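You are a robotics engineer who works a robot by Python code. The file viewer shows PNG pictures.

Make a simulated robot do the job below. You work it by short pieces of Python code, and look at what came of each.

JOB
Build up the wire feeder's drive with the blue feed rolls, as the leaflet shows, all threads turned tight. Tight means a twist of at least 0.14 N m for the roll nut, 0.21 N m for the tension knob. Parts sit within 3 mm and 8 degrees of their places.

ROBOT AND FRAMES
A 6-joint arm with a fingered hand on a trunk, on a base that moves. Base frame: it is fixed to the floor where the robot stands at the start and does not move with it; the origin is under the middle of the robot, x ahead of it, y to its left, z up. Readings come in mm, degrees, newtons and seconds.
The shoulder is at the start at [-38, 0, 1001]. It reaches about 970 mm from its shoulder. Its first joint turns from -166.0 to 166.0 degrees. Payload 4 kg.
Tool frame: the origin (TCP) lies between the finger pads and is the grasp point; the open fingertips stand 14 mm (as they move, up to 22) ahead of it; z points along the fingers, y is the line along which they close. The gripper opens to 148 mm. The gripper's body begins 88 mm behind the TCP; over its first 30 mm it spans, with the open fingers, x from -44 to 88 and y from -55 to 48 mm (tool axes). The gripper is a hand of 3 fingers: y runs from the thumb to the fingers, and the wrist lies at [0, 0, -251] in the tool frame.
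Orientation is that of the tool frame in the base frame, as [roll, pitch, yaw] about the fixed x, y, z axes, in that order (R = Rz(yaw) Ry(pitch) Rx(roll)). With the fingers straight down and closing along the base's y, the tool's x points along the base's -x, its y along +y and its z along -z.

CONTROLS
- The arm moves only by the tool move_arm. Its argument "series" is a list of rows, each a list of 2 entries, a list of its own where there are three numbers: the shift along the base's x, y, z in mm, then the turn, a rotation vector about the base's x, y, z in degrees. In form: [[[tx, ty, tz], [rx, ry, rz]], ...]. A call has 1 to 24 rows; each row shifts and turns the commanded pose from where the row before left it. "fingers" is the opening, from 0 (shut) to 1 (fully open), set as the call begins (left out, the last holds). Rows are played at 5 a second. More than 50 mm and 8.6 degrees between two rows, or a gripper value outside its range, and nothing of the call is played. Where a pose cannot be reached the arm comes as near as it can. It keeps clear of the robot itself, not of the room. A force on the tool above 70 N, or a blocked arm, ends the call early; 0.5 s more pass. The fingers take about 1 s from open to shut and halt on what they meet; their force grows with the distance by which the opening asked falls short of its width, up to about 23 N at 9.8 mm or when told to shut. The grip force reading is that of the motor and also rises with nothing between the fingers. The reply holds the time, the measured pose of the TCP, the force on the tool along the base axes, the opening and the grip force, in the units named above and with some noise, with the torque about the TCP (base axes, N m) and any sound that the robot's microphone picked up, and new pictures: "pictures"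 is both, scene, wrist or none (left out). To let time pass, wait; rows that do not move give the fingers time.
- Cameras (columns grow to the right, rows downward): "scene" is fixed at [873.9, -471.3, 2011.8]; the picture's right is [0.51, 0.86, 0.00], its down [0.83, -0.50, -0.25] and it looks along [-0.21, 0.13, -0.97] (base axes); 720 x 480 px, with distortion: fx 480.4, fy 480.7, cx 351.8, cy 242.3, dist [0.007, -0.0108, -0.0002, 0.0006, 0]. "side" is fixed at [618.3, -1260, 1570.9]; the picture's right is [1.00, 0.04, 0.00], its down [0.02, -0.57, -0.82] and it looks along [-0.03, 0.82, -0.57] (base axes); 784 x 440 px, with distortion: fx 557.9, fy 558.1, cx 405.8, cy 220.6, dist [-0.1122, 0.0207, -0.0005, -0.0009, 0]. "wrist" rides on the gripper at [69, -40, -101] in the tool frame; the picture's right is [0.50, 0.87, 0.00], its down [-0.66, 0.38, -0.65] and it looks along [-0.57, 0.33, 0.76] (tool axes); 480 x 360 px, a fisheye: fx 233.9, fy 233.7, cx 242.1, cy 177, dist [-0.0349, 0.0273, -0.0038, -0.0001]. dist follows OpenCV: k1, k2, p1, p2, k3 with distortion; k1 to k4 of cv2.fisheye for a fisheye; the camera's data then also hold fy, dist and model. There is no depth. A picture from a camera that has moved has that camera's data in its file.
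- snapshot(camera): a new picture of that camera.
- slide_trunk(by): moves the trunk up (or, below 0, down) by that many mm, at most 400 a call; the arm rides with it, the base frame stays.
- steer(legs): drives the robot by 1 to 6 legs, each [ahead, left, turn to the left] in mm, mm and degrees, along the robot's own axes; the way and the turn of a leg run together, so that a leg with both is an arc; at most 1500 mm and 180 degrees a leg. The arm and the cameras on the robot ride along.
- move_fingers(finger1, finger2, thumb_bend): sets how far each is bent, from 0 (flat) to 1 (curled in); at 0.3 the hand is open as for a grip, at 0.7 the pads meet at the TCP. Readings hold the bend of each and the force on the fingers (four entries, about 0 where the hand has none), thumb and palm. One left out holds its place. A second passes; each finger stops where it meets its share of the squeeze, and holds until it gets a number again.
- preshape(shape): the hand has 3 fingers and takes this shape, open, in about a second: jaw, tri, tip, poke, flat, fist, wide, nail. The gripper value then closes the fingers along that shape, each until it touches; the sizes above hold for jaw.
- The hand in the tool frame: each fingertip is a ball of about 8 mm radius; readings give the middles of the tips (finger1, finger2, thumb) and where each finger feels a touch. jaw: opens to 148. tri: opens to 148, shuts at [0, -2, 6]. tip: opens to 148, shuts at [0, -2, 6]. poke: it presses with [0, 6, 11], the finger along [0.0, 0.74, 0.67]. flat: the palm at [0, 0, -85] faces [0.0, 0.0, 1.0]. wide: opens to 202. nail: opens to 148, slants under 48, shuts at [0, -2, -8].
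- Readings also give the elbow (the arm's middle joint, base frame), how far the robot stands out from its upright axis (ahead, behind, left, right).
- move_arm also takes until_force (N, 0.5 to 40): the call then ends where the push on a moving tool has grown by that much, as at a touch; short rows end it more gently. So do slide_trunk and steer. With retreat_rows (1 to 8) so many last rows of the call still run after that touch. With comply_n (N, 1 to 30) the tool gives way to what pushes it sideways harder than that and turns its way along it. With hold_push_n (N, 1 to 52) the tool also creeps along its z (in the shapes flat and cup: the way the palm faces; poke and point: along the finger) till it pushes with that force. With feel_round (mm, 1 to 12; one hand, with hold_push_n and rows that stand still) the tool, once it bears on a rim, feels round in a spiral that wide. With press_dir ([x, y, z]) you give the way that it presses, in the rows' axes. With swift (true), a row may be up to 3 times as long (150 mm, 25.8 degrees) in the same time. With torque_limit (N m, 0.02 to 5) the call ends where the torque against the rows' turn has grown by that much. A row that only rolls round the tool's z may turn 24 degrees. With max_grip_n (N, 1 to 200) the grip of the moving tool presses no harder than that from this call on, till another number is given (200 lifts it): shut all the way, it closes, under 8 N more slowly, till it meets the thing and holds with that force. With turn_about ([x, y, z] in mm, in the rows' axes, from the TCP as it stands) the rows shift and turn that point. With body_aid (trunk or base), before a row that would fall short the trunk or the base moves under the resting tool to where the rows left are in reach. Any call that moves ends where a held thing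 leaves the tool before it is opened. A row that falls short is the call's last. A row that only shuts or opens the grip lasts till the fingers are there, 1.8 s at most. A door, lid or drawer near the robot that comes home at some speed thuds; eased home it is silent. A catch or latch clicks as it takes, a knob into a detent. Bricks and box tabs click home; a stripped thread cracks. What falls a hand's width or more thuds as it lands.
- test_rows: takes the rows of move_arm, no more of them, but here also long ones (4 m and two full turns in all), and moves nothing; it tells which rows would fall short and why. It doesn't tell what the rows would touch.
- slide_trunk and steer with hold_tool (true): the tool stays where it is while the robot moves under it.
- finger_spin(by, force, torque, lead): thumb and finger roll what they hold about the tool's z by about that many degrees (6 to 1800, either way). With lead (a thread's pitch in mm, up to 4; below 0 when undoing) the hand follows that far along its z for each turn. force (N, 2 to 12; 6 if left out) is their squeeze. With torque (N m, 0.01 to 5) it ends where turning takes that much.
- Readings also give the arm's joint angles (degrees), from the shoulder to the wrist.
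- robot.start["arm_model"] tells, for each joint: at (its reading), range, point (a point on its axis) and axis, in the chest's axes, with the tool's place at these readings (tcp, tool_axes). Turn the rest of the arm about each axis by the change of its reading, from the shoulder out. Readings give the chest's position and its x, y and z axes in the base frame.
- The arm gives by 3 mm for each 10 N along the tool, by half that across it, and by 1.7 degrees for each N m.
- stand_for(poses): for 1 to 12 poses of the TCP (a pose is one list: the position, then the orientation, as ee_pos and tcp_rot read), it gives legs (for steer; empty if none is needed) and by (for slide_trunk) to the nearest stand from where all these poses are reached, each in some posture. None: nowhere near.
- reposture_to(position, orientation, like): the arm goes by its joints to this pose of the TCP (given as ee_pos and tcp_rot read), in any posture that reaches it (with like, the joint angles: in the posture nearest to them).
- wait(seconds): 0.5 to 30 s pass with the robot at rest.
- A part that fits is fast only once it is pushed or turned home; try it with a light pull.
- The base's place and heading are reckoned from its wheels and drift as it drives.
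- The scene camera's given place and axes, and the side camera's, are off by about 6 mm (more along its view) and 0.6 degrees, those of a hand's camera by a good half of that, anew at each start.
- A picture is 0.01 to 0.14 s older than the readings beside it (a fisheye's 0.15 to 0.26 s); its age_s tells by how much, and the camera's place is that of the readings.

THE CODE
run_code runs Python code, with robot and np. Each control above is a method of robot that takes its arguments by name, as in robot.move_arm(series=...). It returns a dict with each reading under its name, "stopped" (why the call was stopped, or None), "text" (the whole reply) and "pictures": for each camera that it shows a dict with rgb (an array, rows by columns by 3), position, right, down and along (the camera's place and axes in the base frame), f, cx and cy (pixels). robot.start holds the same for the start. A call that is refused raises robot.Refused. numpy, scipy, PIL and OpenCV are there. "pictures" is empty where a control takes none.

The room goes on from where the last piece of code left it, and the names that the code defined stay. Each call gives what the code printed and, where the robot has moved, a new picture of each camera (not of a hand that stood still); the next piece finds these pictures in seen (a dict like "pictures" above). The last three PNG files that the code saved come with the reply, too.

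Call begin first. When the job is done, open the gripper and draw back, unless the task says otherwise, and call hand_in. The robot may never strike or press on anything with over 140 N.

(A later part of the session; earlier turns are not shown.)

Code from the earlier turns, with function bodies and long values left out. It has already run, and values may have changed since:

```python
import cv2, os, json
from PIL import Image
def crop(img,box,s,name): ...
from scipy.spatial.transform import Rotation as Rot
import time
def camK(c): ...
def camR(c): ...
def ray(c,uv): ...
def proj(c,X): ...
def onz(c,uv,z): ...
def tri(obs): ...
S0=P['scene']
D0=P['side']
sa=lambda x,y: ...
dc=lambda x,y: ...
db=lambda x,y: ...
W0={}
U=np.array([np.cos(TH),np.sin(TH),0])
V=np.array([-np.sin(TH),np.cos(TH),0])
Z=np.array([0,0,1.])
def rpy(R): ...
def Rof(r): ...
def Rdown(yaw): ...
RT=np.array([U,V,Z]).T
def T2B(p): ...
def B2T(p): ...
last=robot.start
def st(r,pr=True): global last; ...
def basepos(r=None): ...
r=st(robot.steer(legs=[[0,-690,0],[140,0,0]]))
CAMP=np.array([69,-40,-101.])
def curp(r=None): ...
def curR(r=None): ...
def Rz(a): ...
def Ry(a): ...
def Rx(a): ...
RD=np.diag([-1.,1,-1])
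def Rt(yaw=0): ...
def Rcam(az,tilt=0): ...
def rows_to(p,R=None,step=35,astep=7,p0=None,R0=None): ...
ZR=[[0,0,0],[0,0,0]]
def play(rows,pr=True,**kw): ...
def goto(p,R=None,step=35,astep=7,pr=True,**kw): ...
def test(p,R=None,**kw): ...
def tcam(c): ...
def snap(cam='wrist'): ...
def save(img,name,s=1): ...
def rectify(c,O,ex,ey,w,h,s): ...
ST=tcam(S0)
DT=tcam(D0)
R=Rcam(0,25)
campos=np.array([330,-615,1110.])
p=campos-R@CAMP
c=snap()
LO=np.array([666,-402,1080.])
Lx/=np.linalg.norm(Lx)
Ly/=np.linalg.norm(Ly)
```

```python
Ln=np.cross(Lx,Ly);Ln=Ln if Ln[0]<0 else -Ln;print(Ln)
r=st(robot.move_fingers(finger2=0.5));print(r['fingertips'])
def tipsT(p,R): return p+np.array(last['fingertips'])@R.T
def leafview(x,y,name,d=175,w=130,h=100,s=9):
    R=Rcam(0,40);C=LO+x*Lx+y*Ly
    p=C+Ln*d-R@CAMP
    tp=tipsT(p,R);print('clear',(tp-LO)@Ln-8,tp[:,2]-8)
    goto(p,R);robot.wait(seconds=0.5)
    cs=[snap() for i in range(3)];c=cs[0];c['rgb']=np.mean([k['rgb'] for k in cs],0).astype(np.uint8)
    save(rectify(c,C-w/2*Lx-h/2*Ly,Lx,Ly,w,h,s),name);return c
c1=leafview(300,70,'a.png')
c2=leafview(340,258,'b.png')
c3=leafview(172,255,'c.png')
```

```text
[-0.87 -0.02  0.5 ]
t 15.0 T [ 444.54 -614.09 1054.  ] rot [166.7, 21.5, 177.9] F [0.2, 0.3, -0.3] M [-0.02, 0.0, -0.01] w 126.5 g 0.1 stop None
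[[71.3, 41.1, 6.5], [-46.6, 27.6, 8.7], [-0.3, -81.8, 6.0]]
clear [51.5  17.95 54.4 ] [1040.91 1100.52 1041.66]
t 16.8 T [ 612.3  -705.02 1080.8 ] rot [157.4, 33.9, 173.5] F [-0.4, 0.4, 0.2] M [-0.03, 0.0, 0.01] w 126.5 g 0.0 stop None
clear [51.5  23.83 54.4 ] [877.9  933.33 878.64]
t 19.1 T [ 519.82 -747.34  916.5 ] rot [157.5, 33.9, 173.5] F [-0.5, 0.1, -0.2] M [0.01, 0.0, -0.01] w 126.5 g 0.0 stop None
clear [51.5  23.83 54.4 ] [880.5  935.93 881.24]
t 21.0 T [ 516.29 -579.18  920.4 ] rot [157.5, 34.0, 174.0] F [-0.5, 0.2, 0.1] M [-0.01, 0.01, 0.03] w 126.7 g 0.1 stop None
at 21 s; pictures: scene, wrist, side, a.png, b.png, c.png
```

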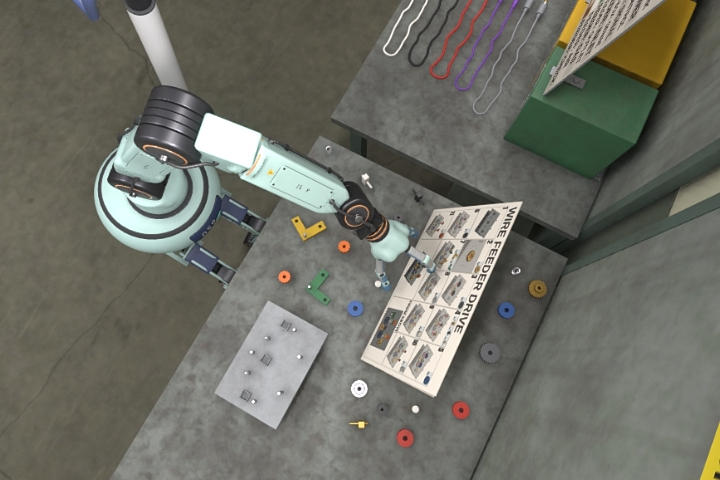

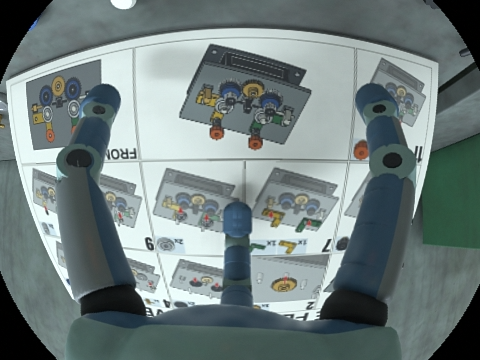

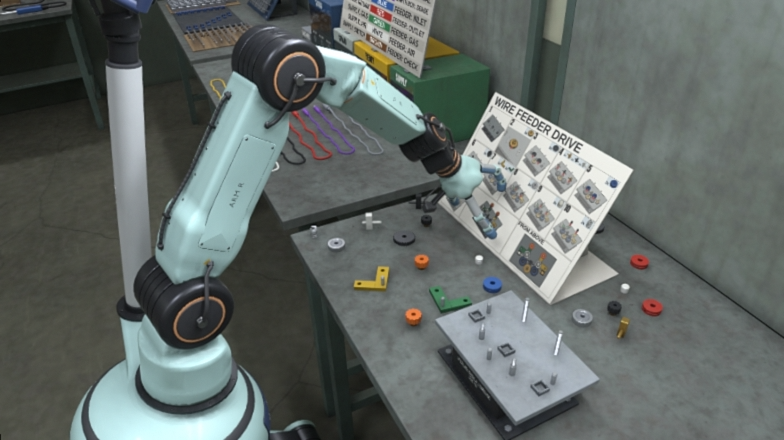

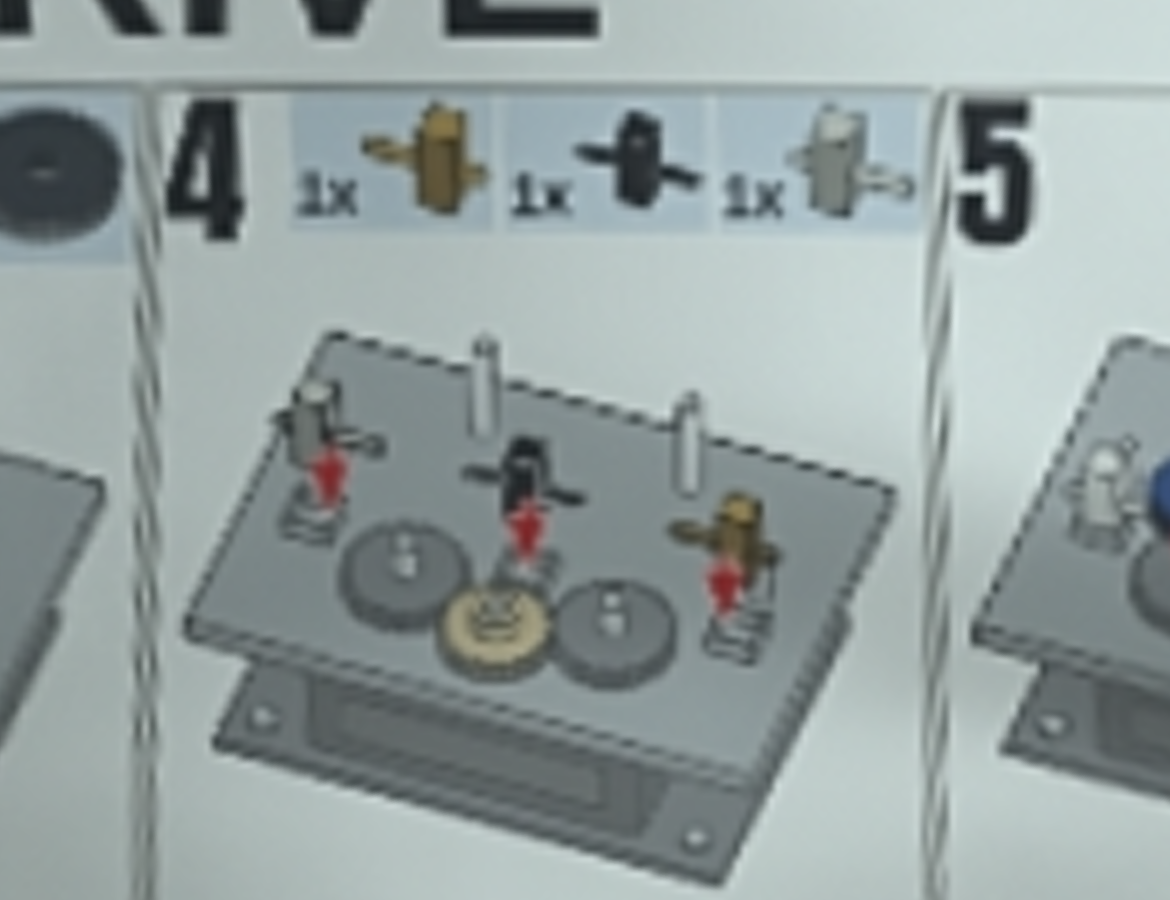

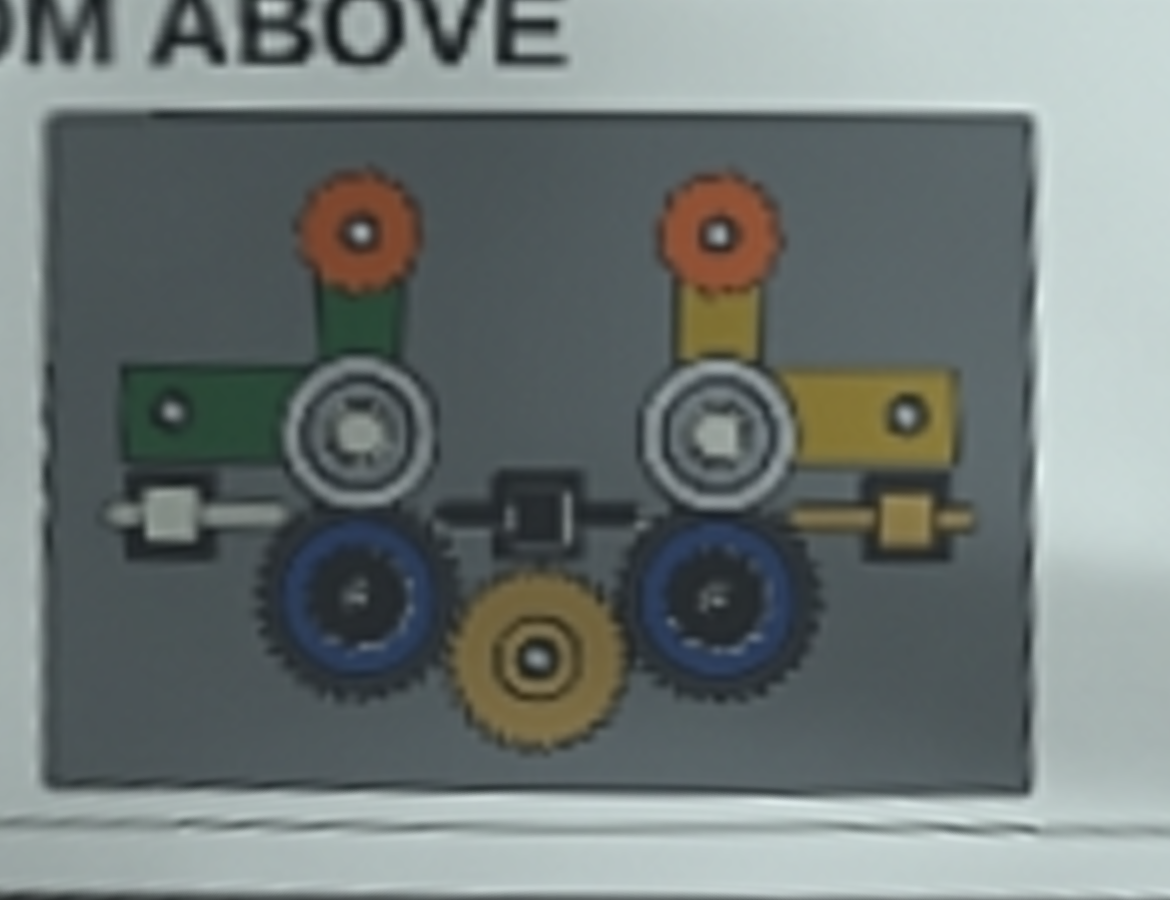

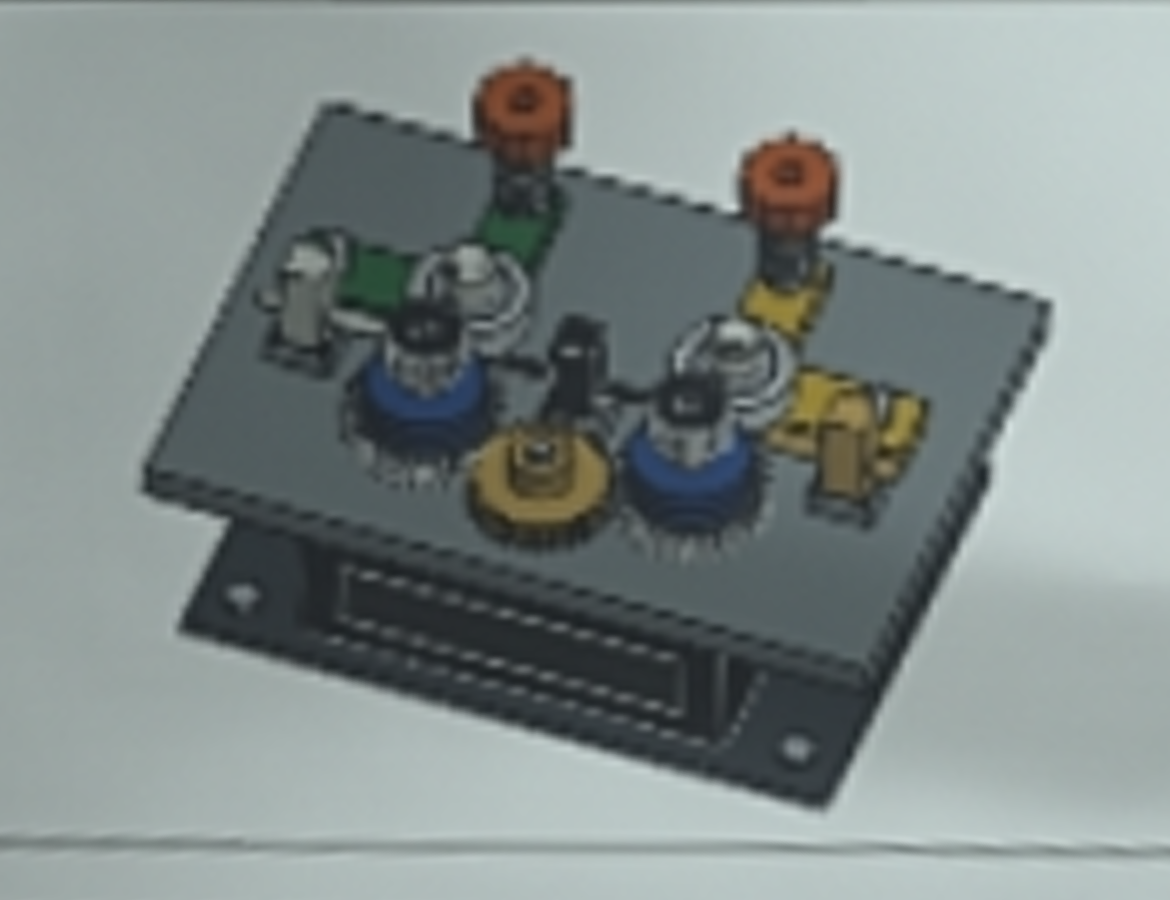

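```python
c4=leafview(85,165,'a.png',w=170,s=7)
c5=leafview(255,165,'b.png',w=170,s=7)
c6=leafview(375,120,'c.png',w=110,h=190,s=6)
```

```text
clear [51.5  23.83 54.4 ] [ 958.54 1013.97  959.28]
t 22.7 T [ 559.83 -492.25  997.8 ] rot [156.9, 33.4, 173.0] F [-0.2, -1.1, 0.1] M [0.02, 0.05, -0.07] w 126.7 g 0.1 stop None
clear [51.5  23.83 54.4 ] [ 958.54 1013.97  959.28]
t 24.6 T [ 563.29 -660.95  997.4 ] rot [157.4, 33.9, 173.5] F [-0.3, -0.7, 0.6] M [0.02, 0.05, 0.01] w 126.7 g 0.1 stop None
clear [51.5  23.83 54.4 ] [ 997.56 1052.99  998.3 ]
t 26.3 T [ 589.08 -781.87 1036.4 ] rot [156.8, 33.7, 173.4] F [-0.1, 0.3, -0.2] M [-0.02, -0.01, 0.05] w 126.7 g 0.1 stop None
at 27 s; pictures: scene, wrist, side, a.png, b.png, c.png
```

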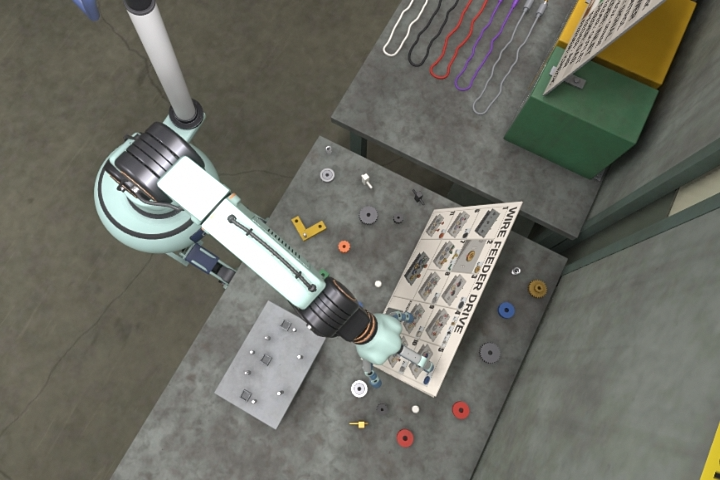

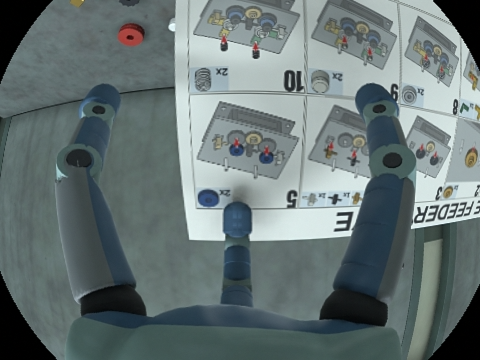

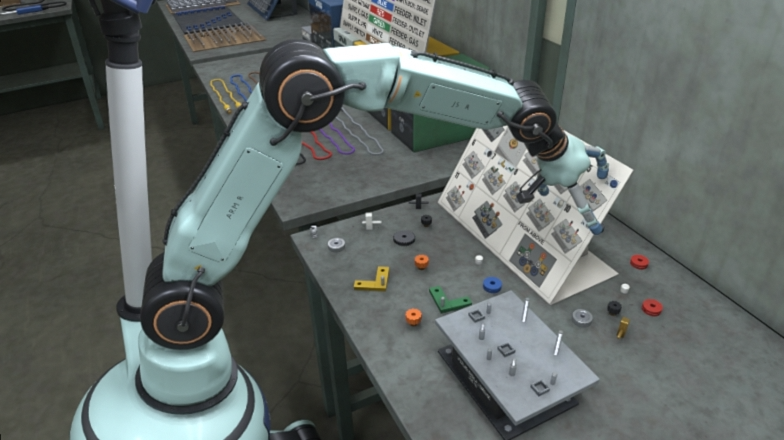

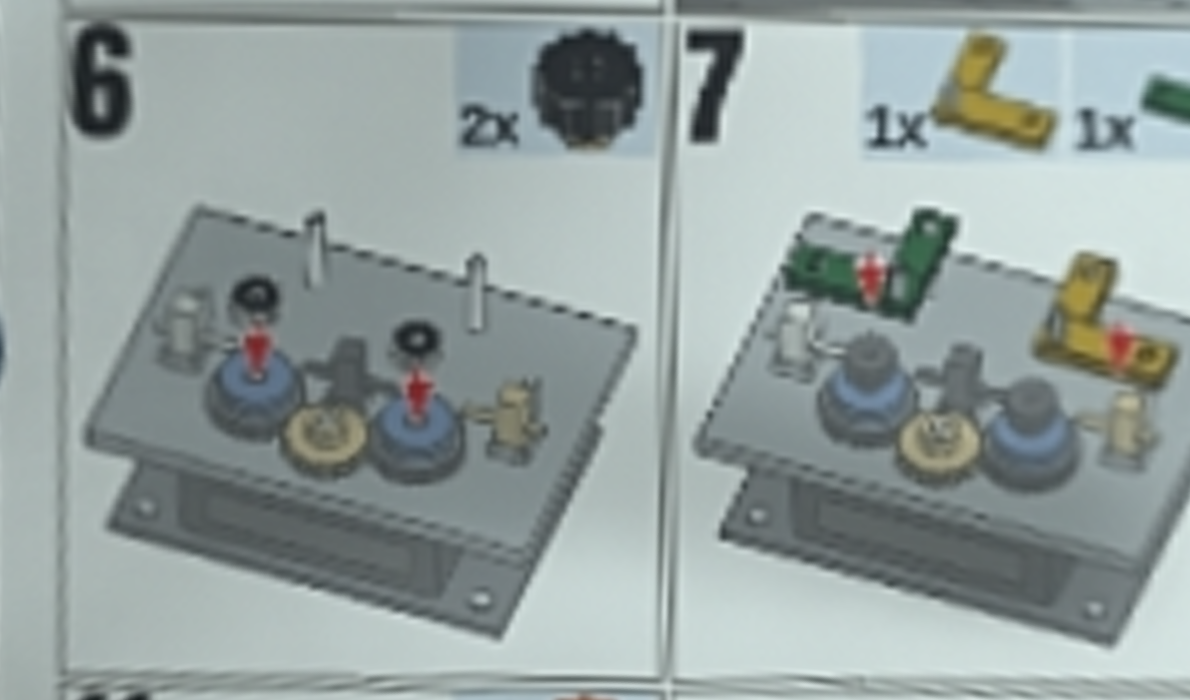

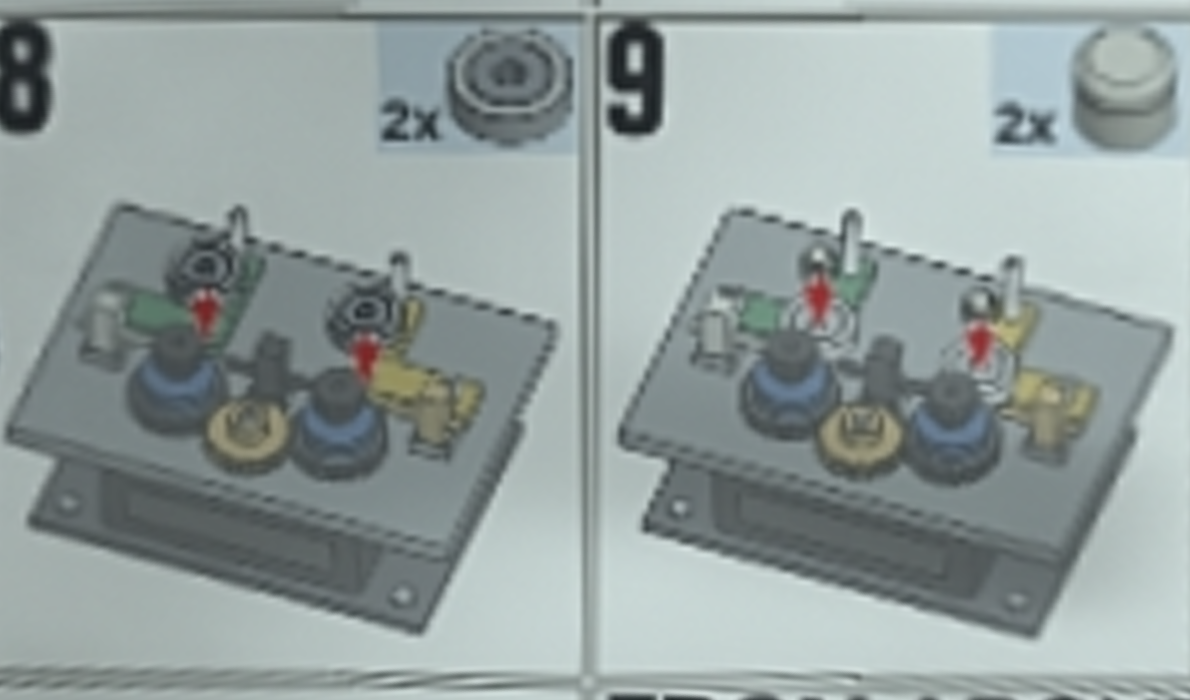

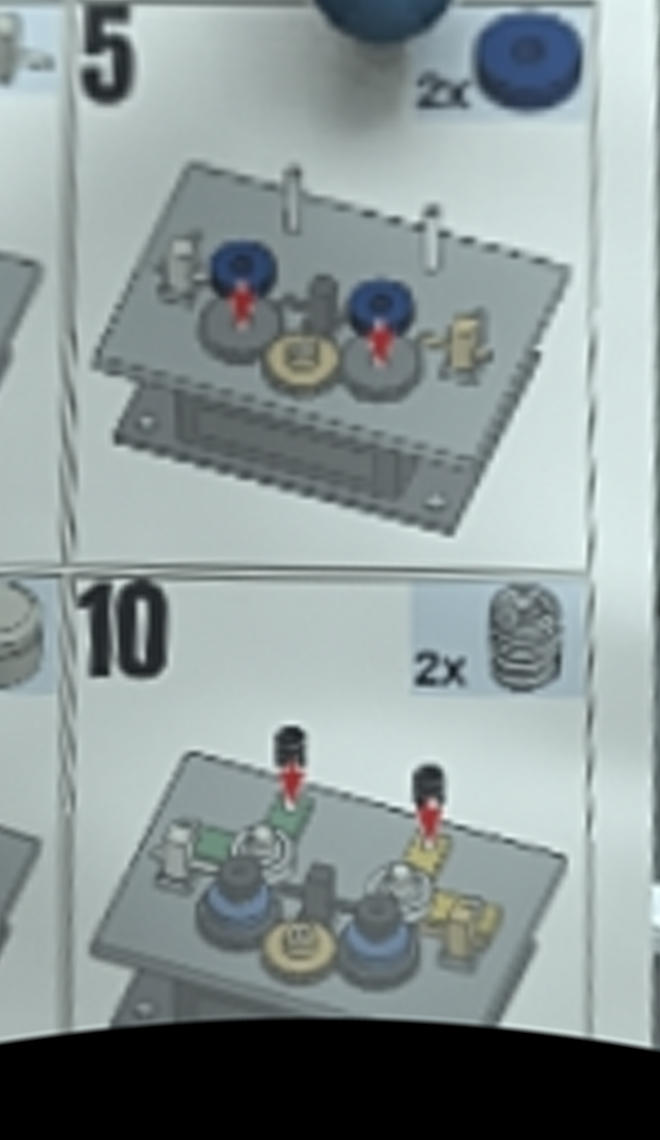

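```python
goto([430,-800,1080],Rcam(0,10))
r=st(robot.preshape(shape='nail'));print(r['fingertips'])
goto([520,-960,1060],Rcam(35,10))
c=snap();save(c['rgb'][::-1,::-1],'a.png',2.5);print(last['joint angles'])
goto([360,-932,980],Rcam(0,0))
c=snap();save(c['rgb'][::-1,::-1],'b.png',2.5);print(last['joint angles'])
for i in range(5):
    r=robot.wait(seconds=0.5);print(r['ee_pos'],r['tcp_rot'],r['joint angles'],r['chest position'],r['robot x, y, heading'])
```

```text
t 28.2 T [ 430.38 -799.1  1079.3 ] rot [175.0, 9.1, -179.7] F [0.9, 0.0, 0.2] M [0.0, 0.03, 0.01] w 126.7 g 0.0 stop None
t 29.1 T [ 430.61 -798.9  1079.  ] rot [175.1, 8.9, -179.5] F [-0.2, -0.2, -0.7] M [0.0, -0.03, 0.0] w 146.7 g 0.0 stop None
[[71.3, 41.1, 6.5], [-70.0, 40.3, 6.3], [-0.3, -81.8, 6.0]]
t 31.1 T [ 509.4  -942.56 1062.4 ] rot [175.3, 8.4, -148.9] F [-0.1, 0.6, 0.6] M [0.01, -0.02, -0.03] w 147.7 g 0.0 stop None
[28.0, 47.3, 0.0, 15.4, 13.7, 101.7, -114.7]
t 32.6 T [ 359.57 -933.11  979.7 ] rot [179.7, 0.6, -179.2] F [0.2, -0.6, -0.1] M [0.01, -0.01, 0.03] w 147.7 g 0.1 stop None
[30.2, 16.4, 0.0, 84.6, 6.4, 68.7, -92.2]
[783.8, -621.3, 979.7] [179.9, 0.3, -179.0] [30.2, 16.6, 0.0, 84.4, 6.3, 69.0, -92.3] [221.1, -668.7, 1006.7] [279.0, -634.4, 30.6]
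[783.9, -621.3, 979.7] [179.9, 0.3, -179.0] [30.2, 16.6, 0.0, 84.4, 6.3, 69.0, -92.3] [221.1, -668.7, 1006.7] [279.0, -634.4, 30.6]
[783.9, -621.3, 979.8] [179.9, 0.3, -179.0] [30.2, 16.6, 0.0, 84.4, 6.3, 69.0, -92.3] [221.1, -668.7, 1006.7] [279.0, -634.4, 30.6]
[783.9, -621.3, 979.8] [179.9, 0.3, -179.0] [30.2, 16.6, 0.0, 84.4, 6.3, 69.0, -92.3] [221.1, -668.7, 1006.7] [279.0, -634.4, 30.6]
[783.9, -621.3, 979.8] [179.9, 0.3, -179.0] [30.2, 16.6, 0.0, 84.4, 6.3, 69.0, -92.3] [221.1, -668.7, 1006.7] [279.0, -634.4, 30.6]
at 35 s; pictures: scene, wrist, side, a.png, b.png
```

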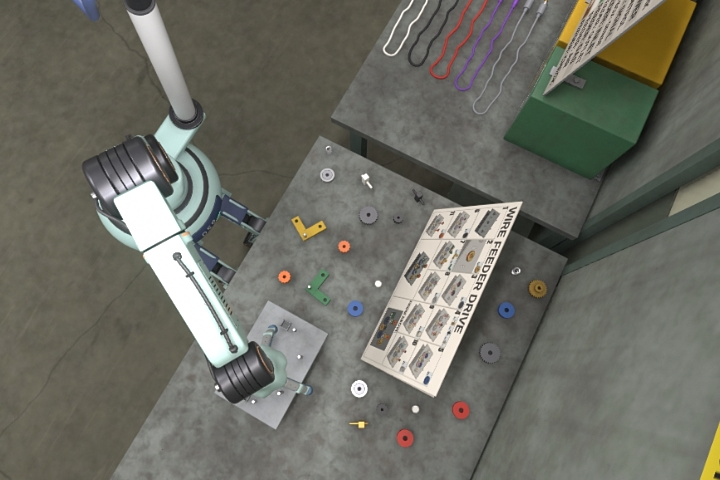

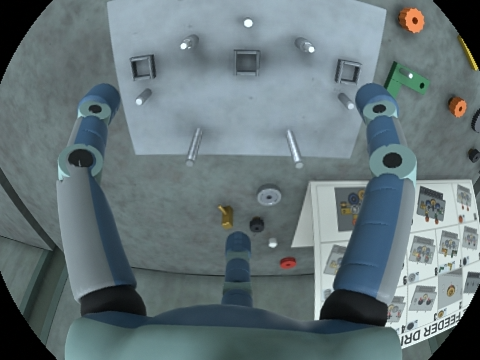

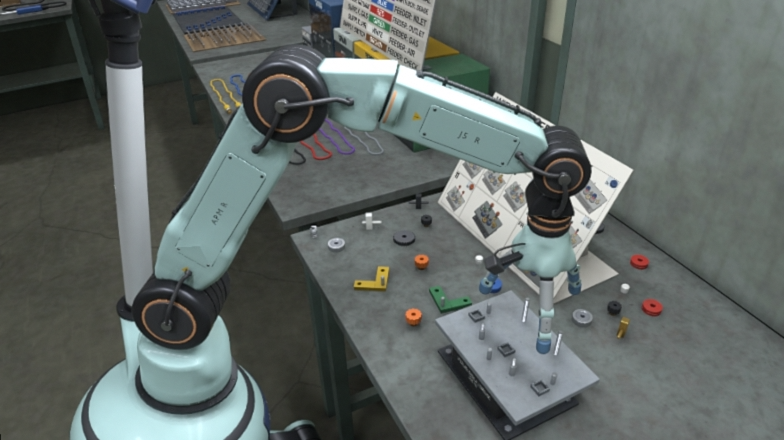

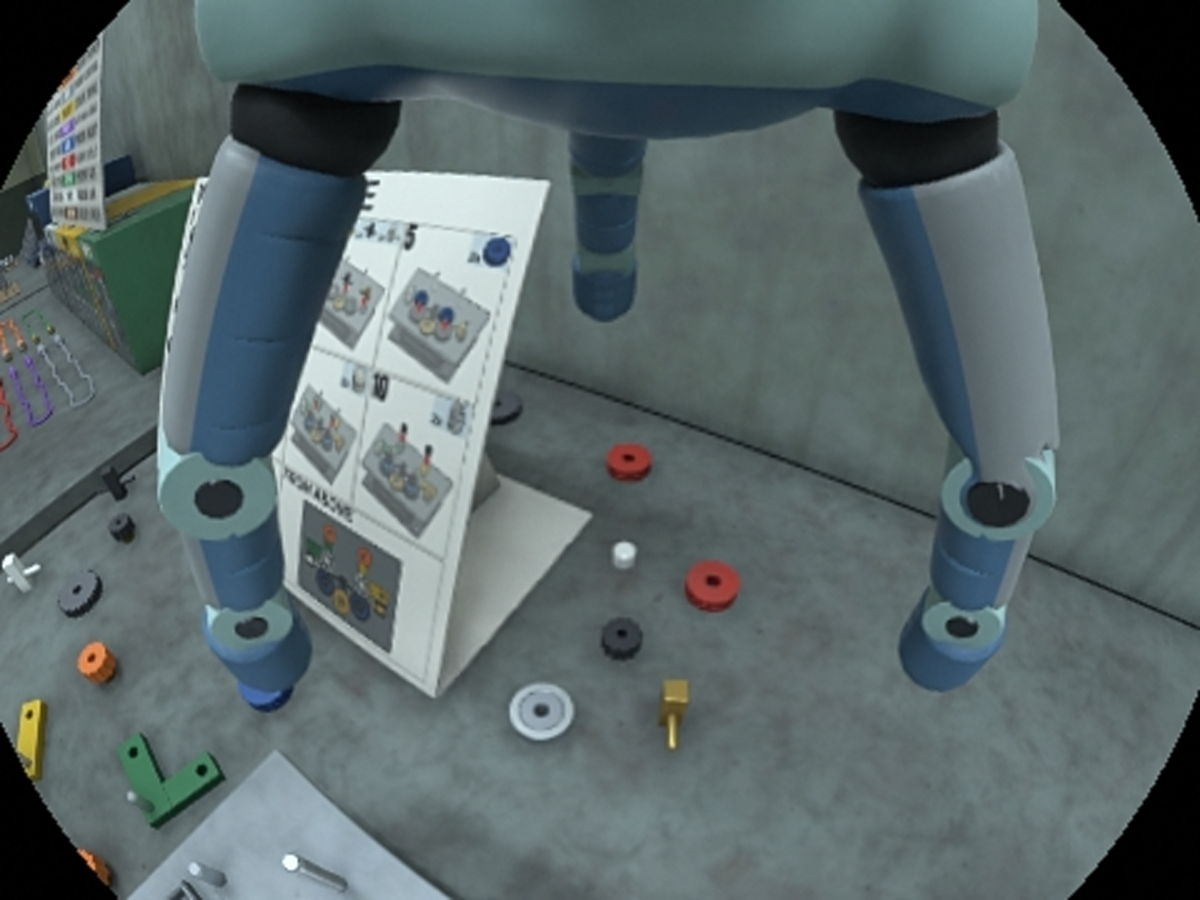

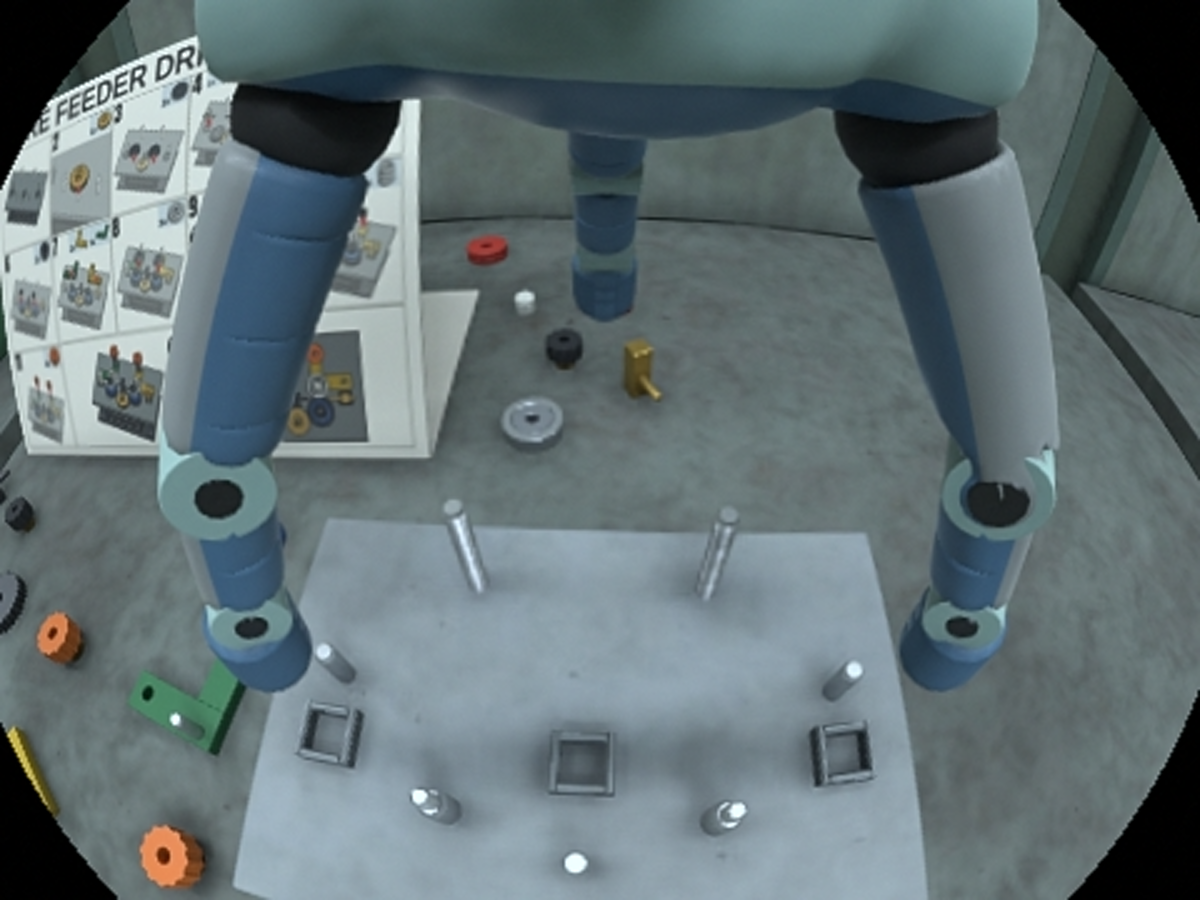

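```python
goto([300,-850,1050],Rcam(0,0))
def shoulder(r=None):
    r=r or last
    return B2T(np.array(r['chest position'])+30*np.array(r['chest axes'][0]))
print(shoulder(),basepos())
r=st(robot.slide_trunk(by=167));print(r['text']);print(shoulder(),basepos())
```

```text
t 36.5 T [ 300.13 -849.   1050.3 ] rot [-179.8, -0.6, -179.5] F [-1.5, 0.9, 0.5] M [-0.03, 0.02, -0.01] w 147.7 g 0.0 stop None
[-119.26 -688.56 1000.81] (np.float64(-81.58780169908496), np.float64(-688.2207426501403), 0.10000000000000142)
t 39.1 T [ 297.27 -849.52 1216.6 ] rot [179.9, -0.3, -179.5] F [0.2, -0.7, 0.0] M [0.01, 0.01, 0.03] w 147.7 g 0.1 stop None
t: 39.1
ee_pos: [687.3, -581.1, 1216.6]
tcp_rot: [179.9, -0.3, -179.5]
wrist_force: [0.2, -0.7, 0.0]
ft_torque: [0.01, 0.01, 0.03]
gripper_width: 147.7
grip_force: 0.1
shape: nail
bend: [0.3, 0.3, 0.3]
finger forces: [0.0, 0.0, 0.0, 0.0, 0.0, 0.0]
fingertips: [[71.3, 41.1, 6.5], [-70.8, 41.1, 5.7], [-0.3, -81.8, 6.0]]
joint angles: [23.9, 3.2, 0.0, 101.1, 1.6, 72.6, -84.3]
elbow: [353.3, -618.3, 1535.2]
trunk travel left (down, up): [-317.0, 0.0]
robot x, y, heading: [278.9, -634.5, 30.6]
stands out: [470.0, 260.0, 353.0, 260.0]
chest position: [244.5, -654.7, 1170.5]
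chest axes: [[0.8585, 0.5085, -0.0667], [-0.5096, 0.8604, 0.0], [0.0573, 0.034, 0.9978]]
[ -91.68 -688.13 1168.5 ] (np.float64(-81.72471845142525), np.float64(-688.2561517298885), 0.10000000000000142)
at 39 s; pictures: scene, wrist, side
```

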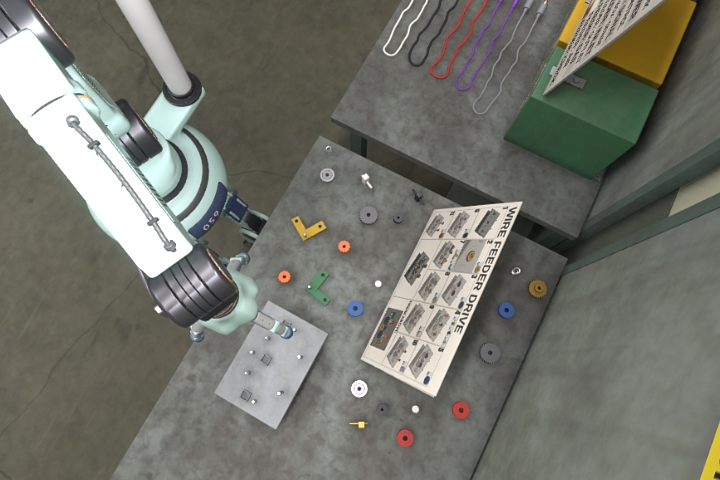

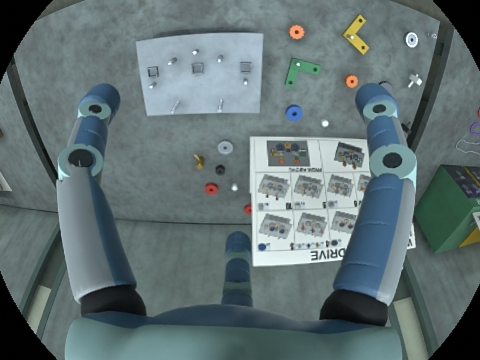

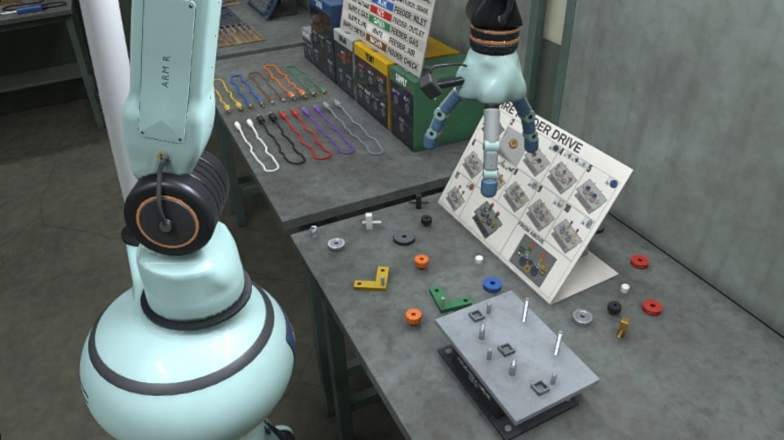

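```python
WT={k:B2T(v) for k,v in W0.items()}
def Rlean(az,tilt,yaw=0):
    # tool leans: fingers point toward azimuth az by tilt deg; yaw = roll about the tool z (0: Rt(0))
    ax=np.array([np.sin(np.radians(az)),-np.cos(np.radians(az)),0])
    return Rot.from_rotvec(ax*tilt,degrees=True).as_matrix()@Rt(yaw)
def pose6(p,R): return [*map(float,T2B(p)),*map(float,rpy(RT@R))]
def standfor(pl):
    r=robot.stand_for(poses=[pose6(p,R) for p,R in pl])
    if r['legs'] is None: return None
    u,v,h=basepos();
    for a,l,t in r['legs']:
        hh=np.radians(h);u+=a*np.cos(hh)-l*np.sin(hh);v+=a*np.sin(hh)+l*np.cos(hh);h+=t
    return round(u),round(v),round(h),r['by']
for n in ['pinion','blue2','gear2','spring2','cap2']:
    for tilt in (0,10,20,30):
        t0=time.time()
        print(n,tilt,standfor([(WT[n],Rlean(0,tilt,-30))]),round(time.time()-t0,1))
print(tri([(ST,(505,136)),(DT,(415,152))]),tri([(ST,(531,95)),(DT,(414,91))]),tri([(ST,(639,140)),(DT,(489,67))]))
```

```text
pinion 0 None 0.3
pinion 10 None 0.2
pinion 20 (143, -688, 0, -200.0) 0.3
pinion 30 (143, -688, 0, -200.0) 0.3
blue2 0 None 0.2
blue2 10 (143, -688, 0, -200.0) 0.2
blue2 20 (143, -688, 0, -200.0) 0.3
blue2 30 (143, -688, 0, -200.0) 0.3
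gear2 0 None 0.2
gear2 10 (143, -688, 0, -200.0) 0.2
gear2 20 (143, -688, 0, -200.0) 0.3
gear2 30 (143, -688, 0, -200.0) 0.3
spring2 0 None 0.2
spring2 10 (143, -688, 0, -200.0) 0.2
spring2 20 (143, -688, 0, -200.0) 0.3
spring2 30 (143, -688, 0, -200.0) 0.3
cap2 0 (143, -688, 0, -200.0) 0.3
cap2 10 (143, -688, 0, -200.0) 0.3
cap2 20 (143, -688, 0, -200.0) 0.3
cap2 30 (68, -688, 0, -200.0) 0.3
(array([ 597.38, -128.76,  813.38]), [8.8, 8.8]) (array([ 596.92, -117.53,  998.61]), [10.6, 10.6]) (array([ 847.9 , -122.17, 1026.12]), [6.6, 6.6])
at 39 s; pictures: scene, wrist, side
```

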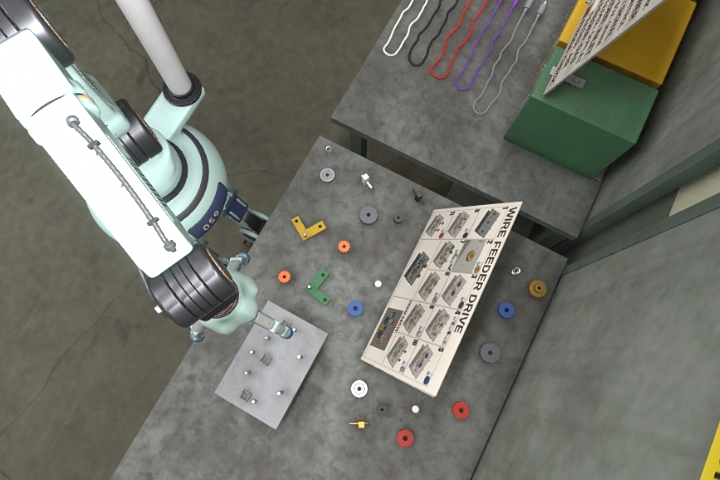

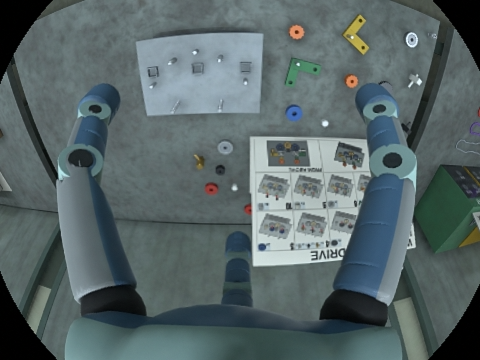

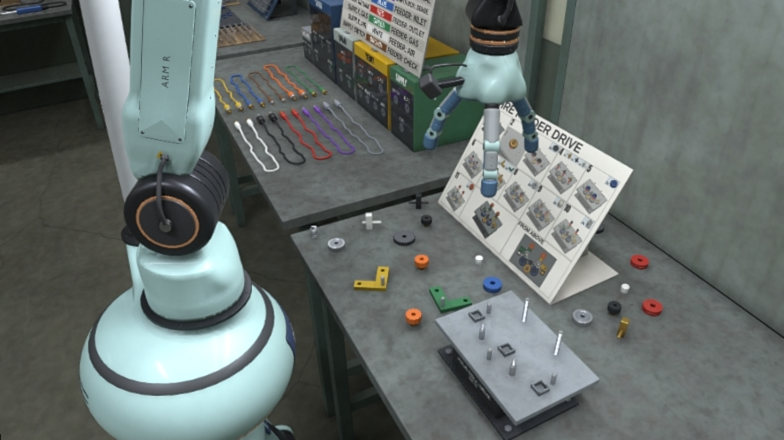

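```python
HAND={}
hc=[]
for shp in ('nail','tip','tri'):
    robot.preshape(shape=shp);HAND[shp]=[]
    for f in (0.7,0.5,0.4,0.3,0.2,0.1,0.0):
        r=robot.move_arm(series=[ZR],fingers=f);r=robot.wait(seconds=0.5);st(r,False)
        HAND[shp].append((f,r['gripper_width'],r['fingertips'],r['bend']))
        print(shp,f,r['gripper_width'],r['fingertips'],r['bend'],r['grip_force'])
        if f in (0.3,0.1):
            c=snap();hc.append((c,r))
Image.fromarray(np.vstack([np.hstack([cv2.resize(c['rgb'][40:260,130:350],None,fx=2,fy=2,interpolation=cv2.INTER_CUBIC) for c,r in hc[i::2]]) for i in (0,1)])).save('a.png')
```

```text
nail 0.7 102.4 [[52.0, 29.7, 6.0], [-52.6, 30.6, 5.5], [0.3, -60.1, 6.0]] [0.42, 0.42, 0.43] 0.1
nail 0.5 71.4 [[37.6, 21.8, 6.9], [-38.9, 23.1, 5.6], [-0.2, -45.2, 5.4]] [0.5, 0.5, 0.5] 0.0
nail 0.4 58.6 [[32.0, 18.8, -0.4], [-32.8, 18.8, -2.1], [0.1, -38.2, -1.9]] [0.56, 0.56, 0.46] 0.0
nail 0.3 42.8 [[25.8, 15.1, -8.6], [-26.0, 15.5, -7.5], [-0.5, -30.1, -7.7]] [0.62, 0.62, 0.51] 0.0
nail 0.2 29.2 [[20.1, 11.9, -9.1], [-18.6, 10.6, -8.7], [0.0, -23.3, -7.4]] [0.67, 0.67, 0.55] 0.1
nail 0.1 13.9 [[13.3, 7.5, -8.2], [-13.0, 8.5, -8.6], [0.1, -15.0, -8.5]] [0.71, 0.71, 0.6] 0.0
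nail 0.0 0.0 [[5.1, 2.9, -7.8], [-5.1, 2.6, -8.2], [-0.1, -5.7, -8.2]] [0.75, 0.75, 0.65] 23.2
tip 0.7 101.6 [[52.4, 30.0, 5.8], [-51.8, 30.0, 5.1], [0.2, -60.3, 5.6]] [0.42, 0.42, 0.43] 0.1
tip 0.5 74.0 [[37.9, 22.6, 6.4], [-39.2, 23.3, 6.4], [0.3, -45.0, 5.9]] [0.5, 0.5, 0.5] 0.0
tip 0.4 59.6 [[32.2, 18.0, 5.1], [-33.4, 19.3, 5.8], [-0.3, -37.4, 6.2]] [0.54, 0.54, 0.54] 0.0
tip 0.3 44.8 [[25.7, 14.6, 5.8], [-25.3, 14.9, 5.6], [1.0, -30.3, 6.4]] [0.58, 0.58, 0.58] 0.1
tip 0.2 29.2 [[19.0, 11.1, 6.7], [-20.0, 10.5, 6.0], [0.0, -21.6, 6.0]] [0.62, 0.62, 0.62] 0.1
tip 0.1 14.4 [[13.3, 8.0, 6.2], [-12.8, 8.0, 5.8], [-0.8, -14.6, 5.8]] [0.66, 0.66, 0.66] 0.1
tip 0.0 0.0 [[5.2, 4.0, 6.2], [-4.5, 4.0, 5.5], [0.5, -4.5, 5.7]] [0.71, 0.71, 0.7] 23.6
tri 0.7 101.6 [[50.8, 29.8, 6.8], [-52.2, 29.7, 5.9], [0.5, -61.0, 5.6]] [0.42, 0.42, 0.43] 0.1
tri 0.5 74.2 [[38.5, 23.0, 6.1], [-39.3, 23.6, 6.2], [-0.6, -44.8, 5.7]] [0.5, 0.5, 0.5] 0.2
tri 0.4 59.1 [[32.6, 18.9, 6.4], [-31.7, 18.9, 6.2], [-0.6, -37.6, 5.7]] [0.54, 0.54, 0.54] 0.1
tri 0.3 44.7 [[25.0, 15.0, 6.0], [-25.2, 14.6, 6.5], [0.0, -30.1, 6.1]] [0.58, 0.58, 0.58] 0.1
tri 0.2 29.8 [[20.2, 11.4, 6.4], [-20.2, 11.5, 5.7], [0.1, -22.5, 6.1]] [0.62, 0.62, 0.62] 0.0
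tri 0.1 13.9 [[12.8, 7.8, 5.6], [-12.6, 6.4, 5.7], [-0.1, -16.6, 6.5]] [0.66, 0.66, 0.66] 0.1
tri 0.0 0.0 [[5.2, 4.3, 6.1], [-4.9, 4.1, 6.1], [-0.4, -5.1, 5.8]] [0.71, 0.71, 0.7] 23.3
at 78 s; pictures: scene, wrist, side, a.png
```

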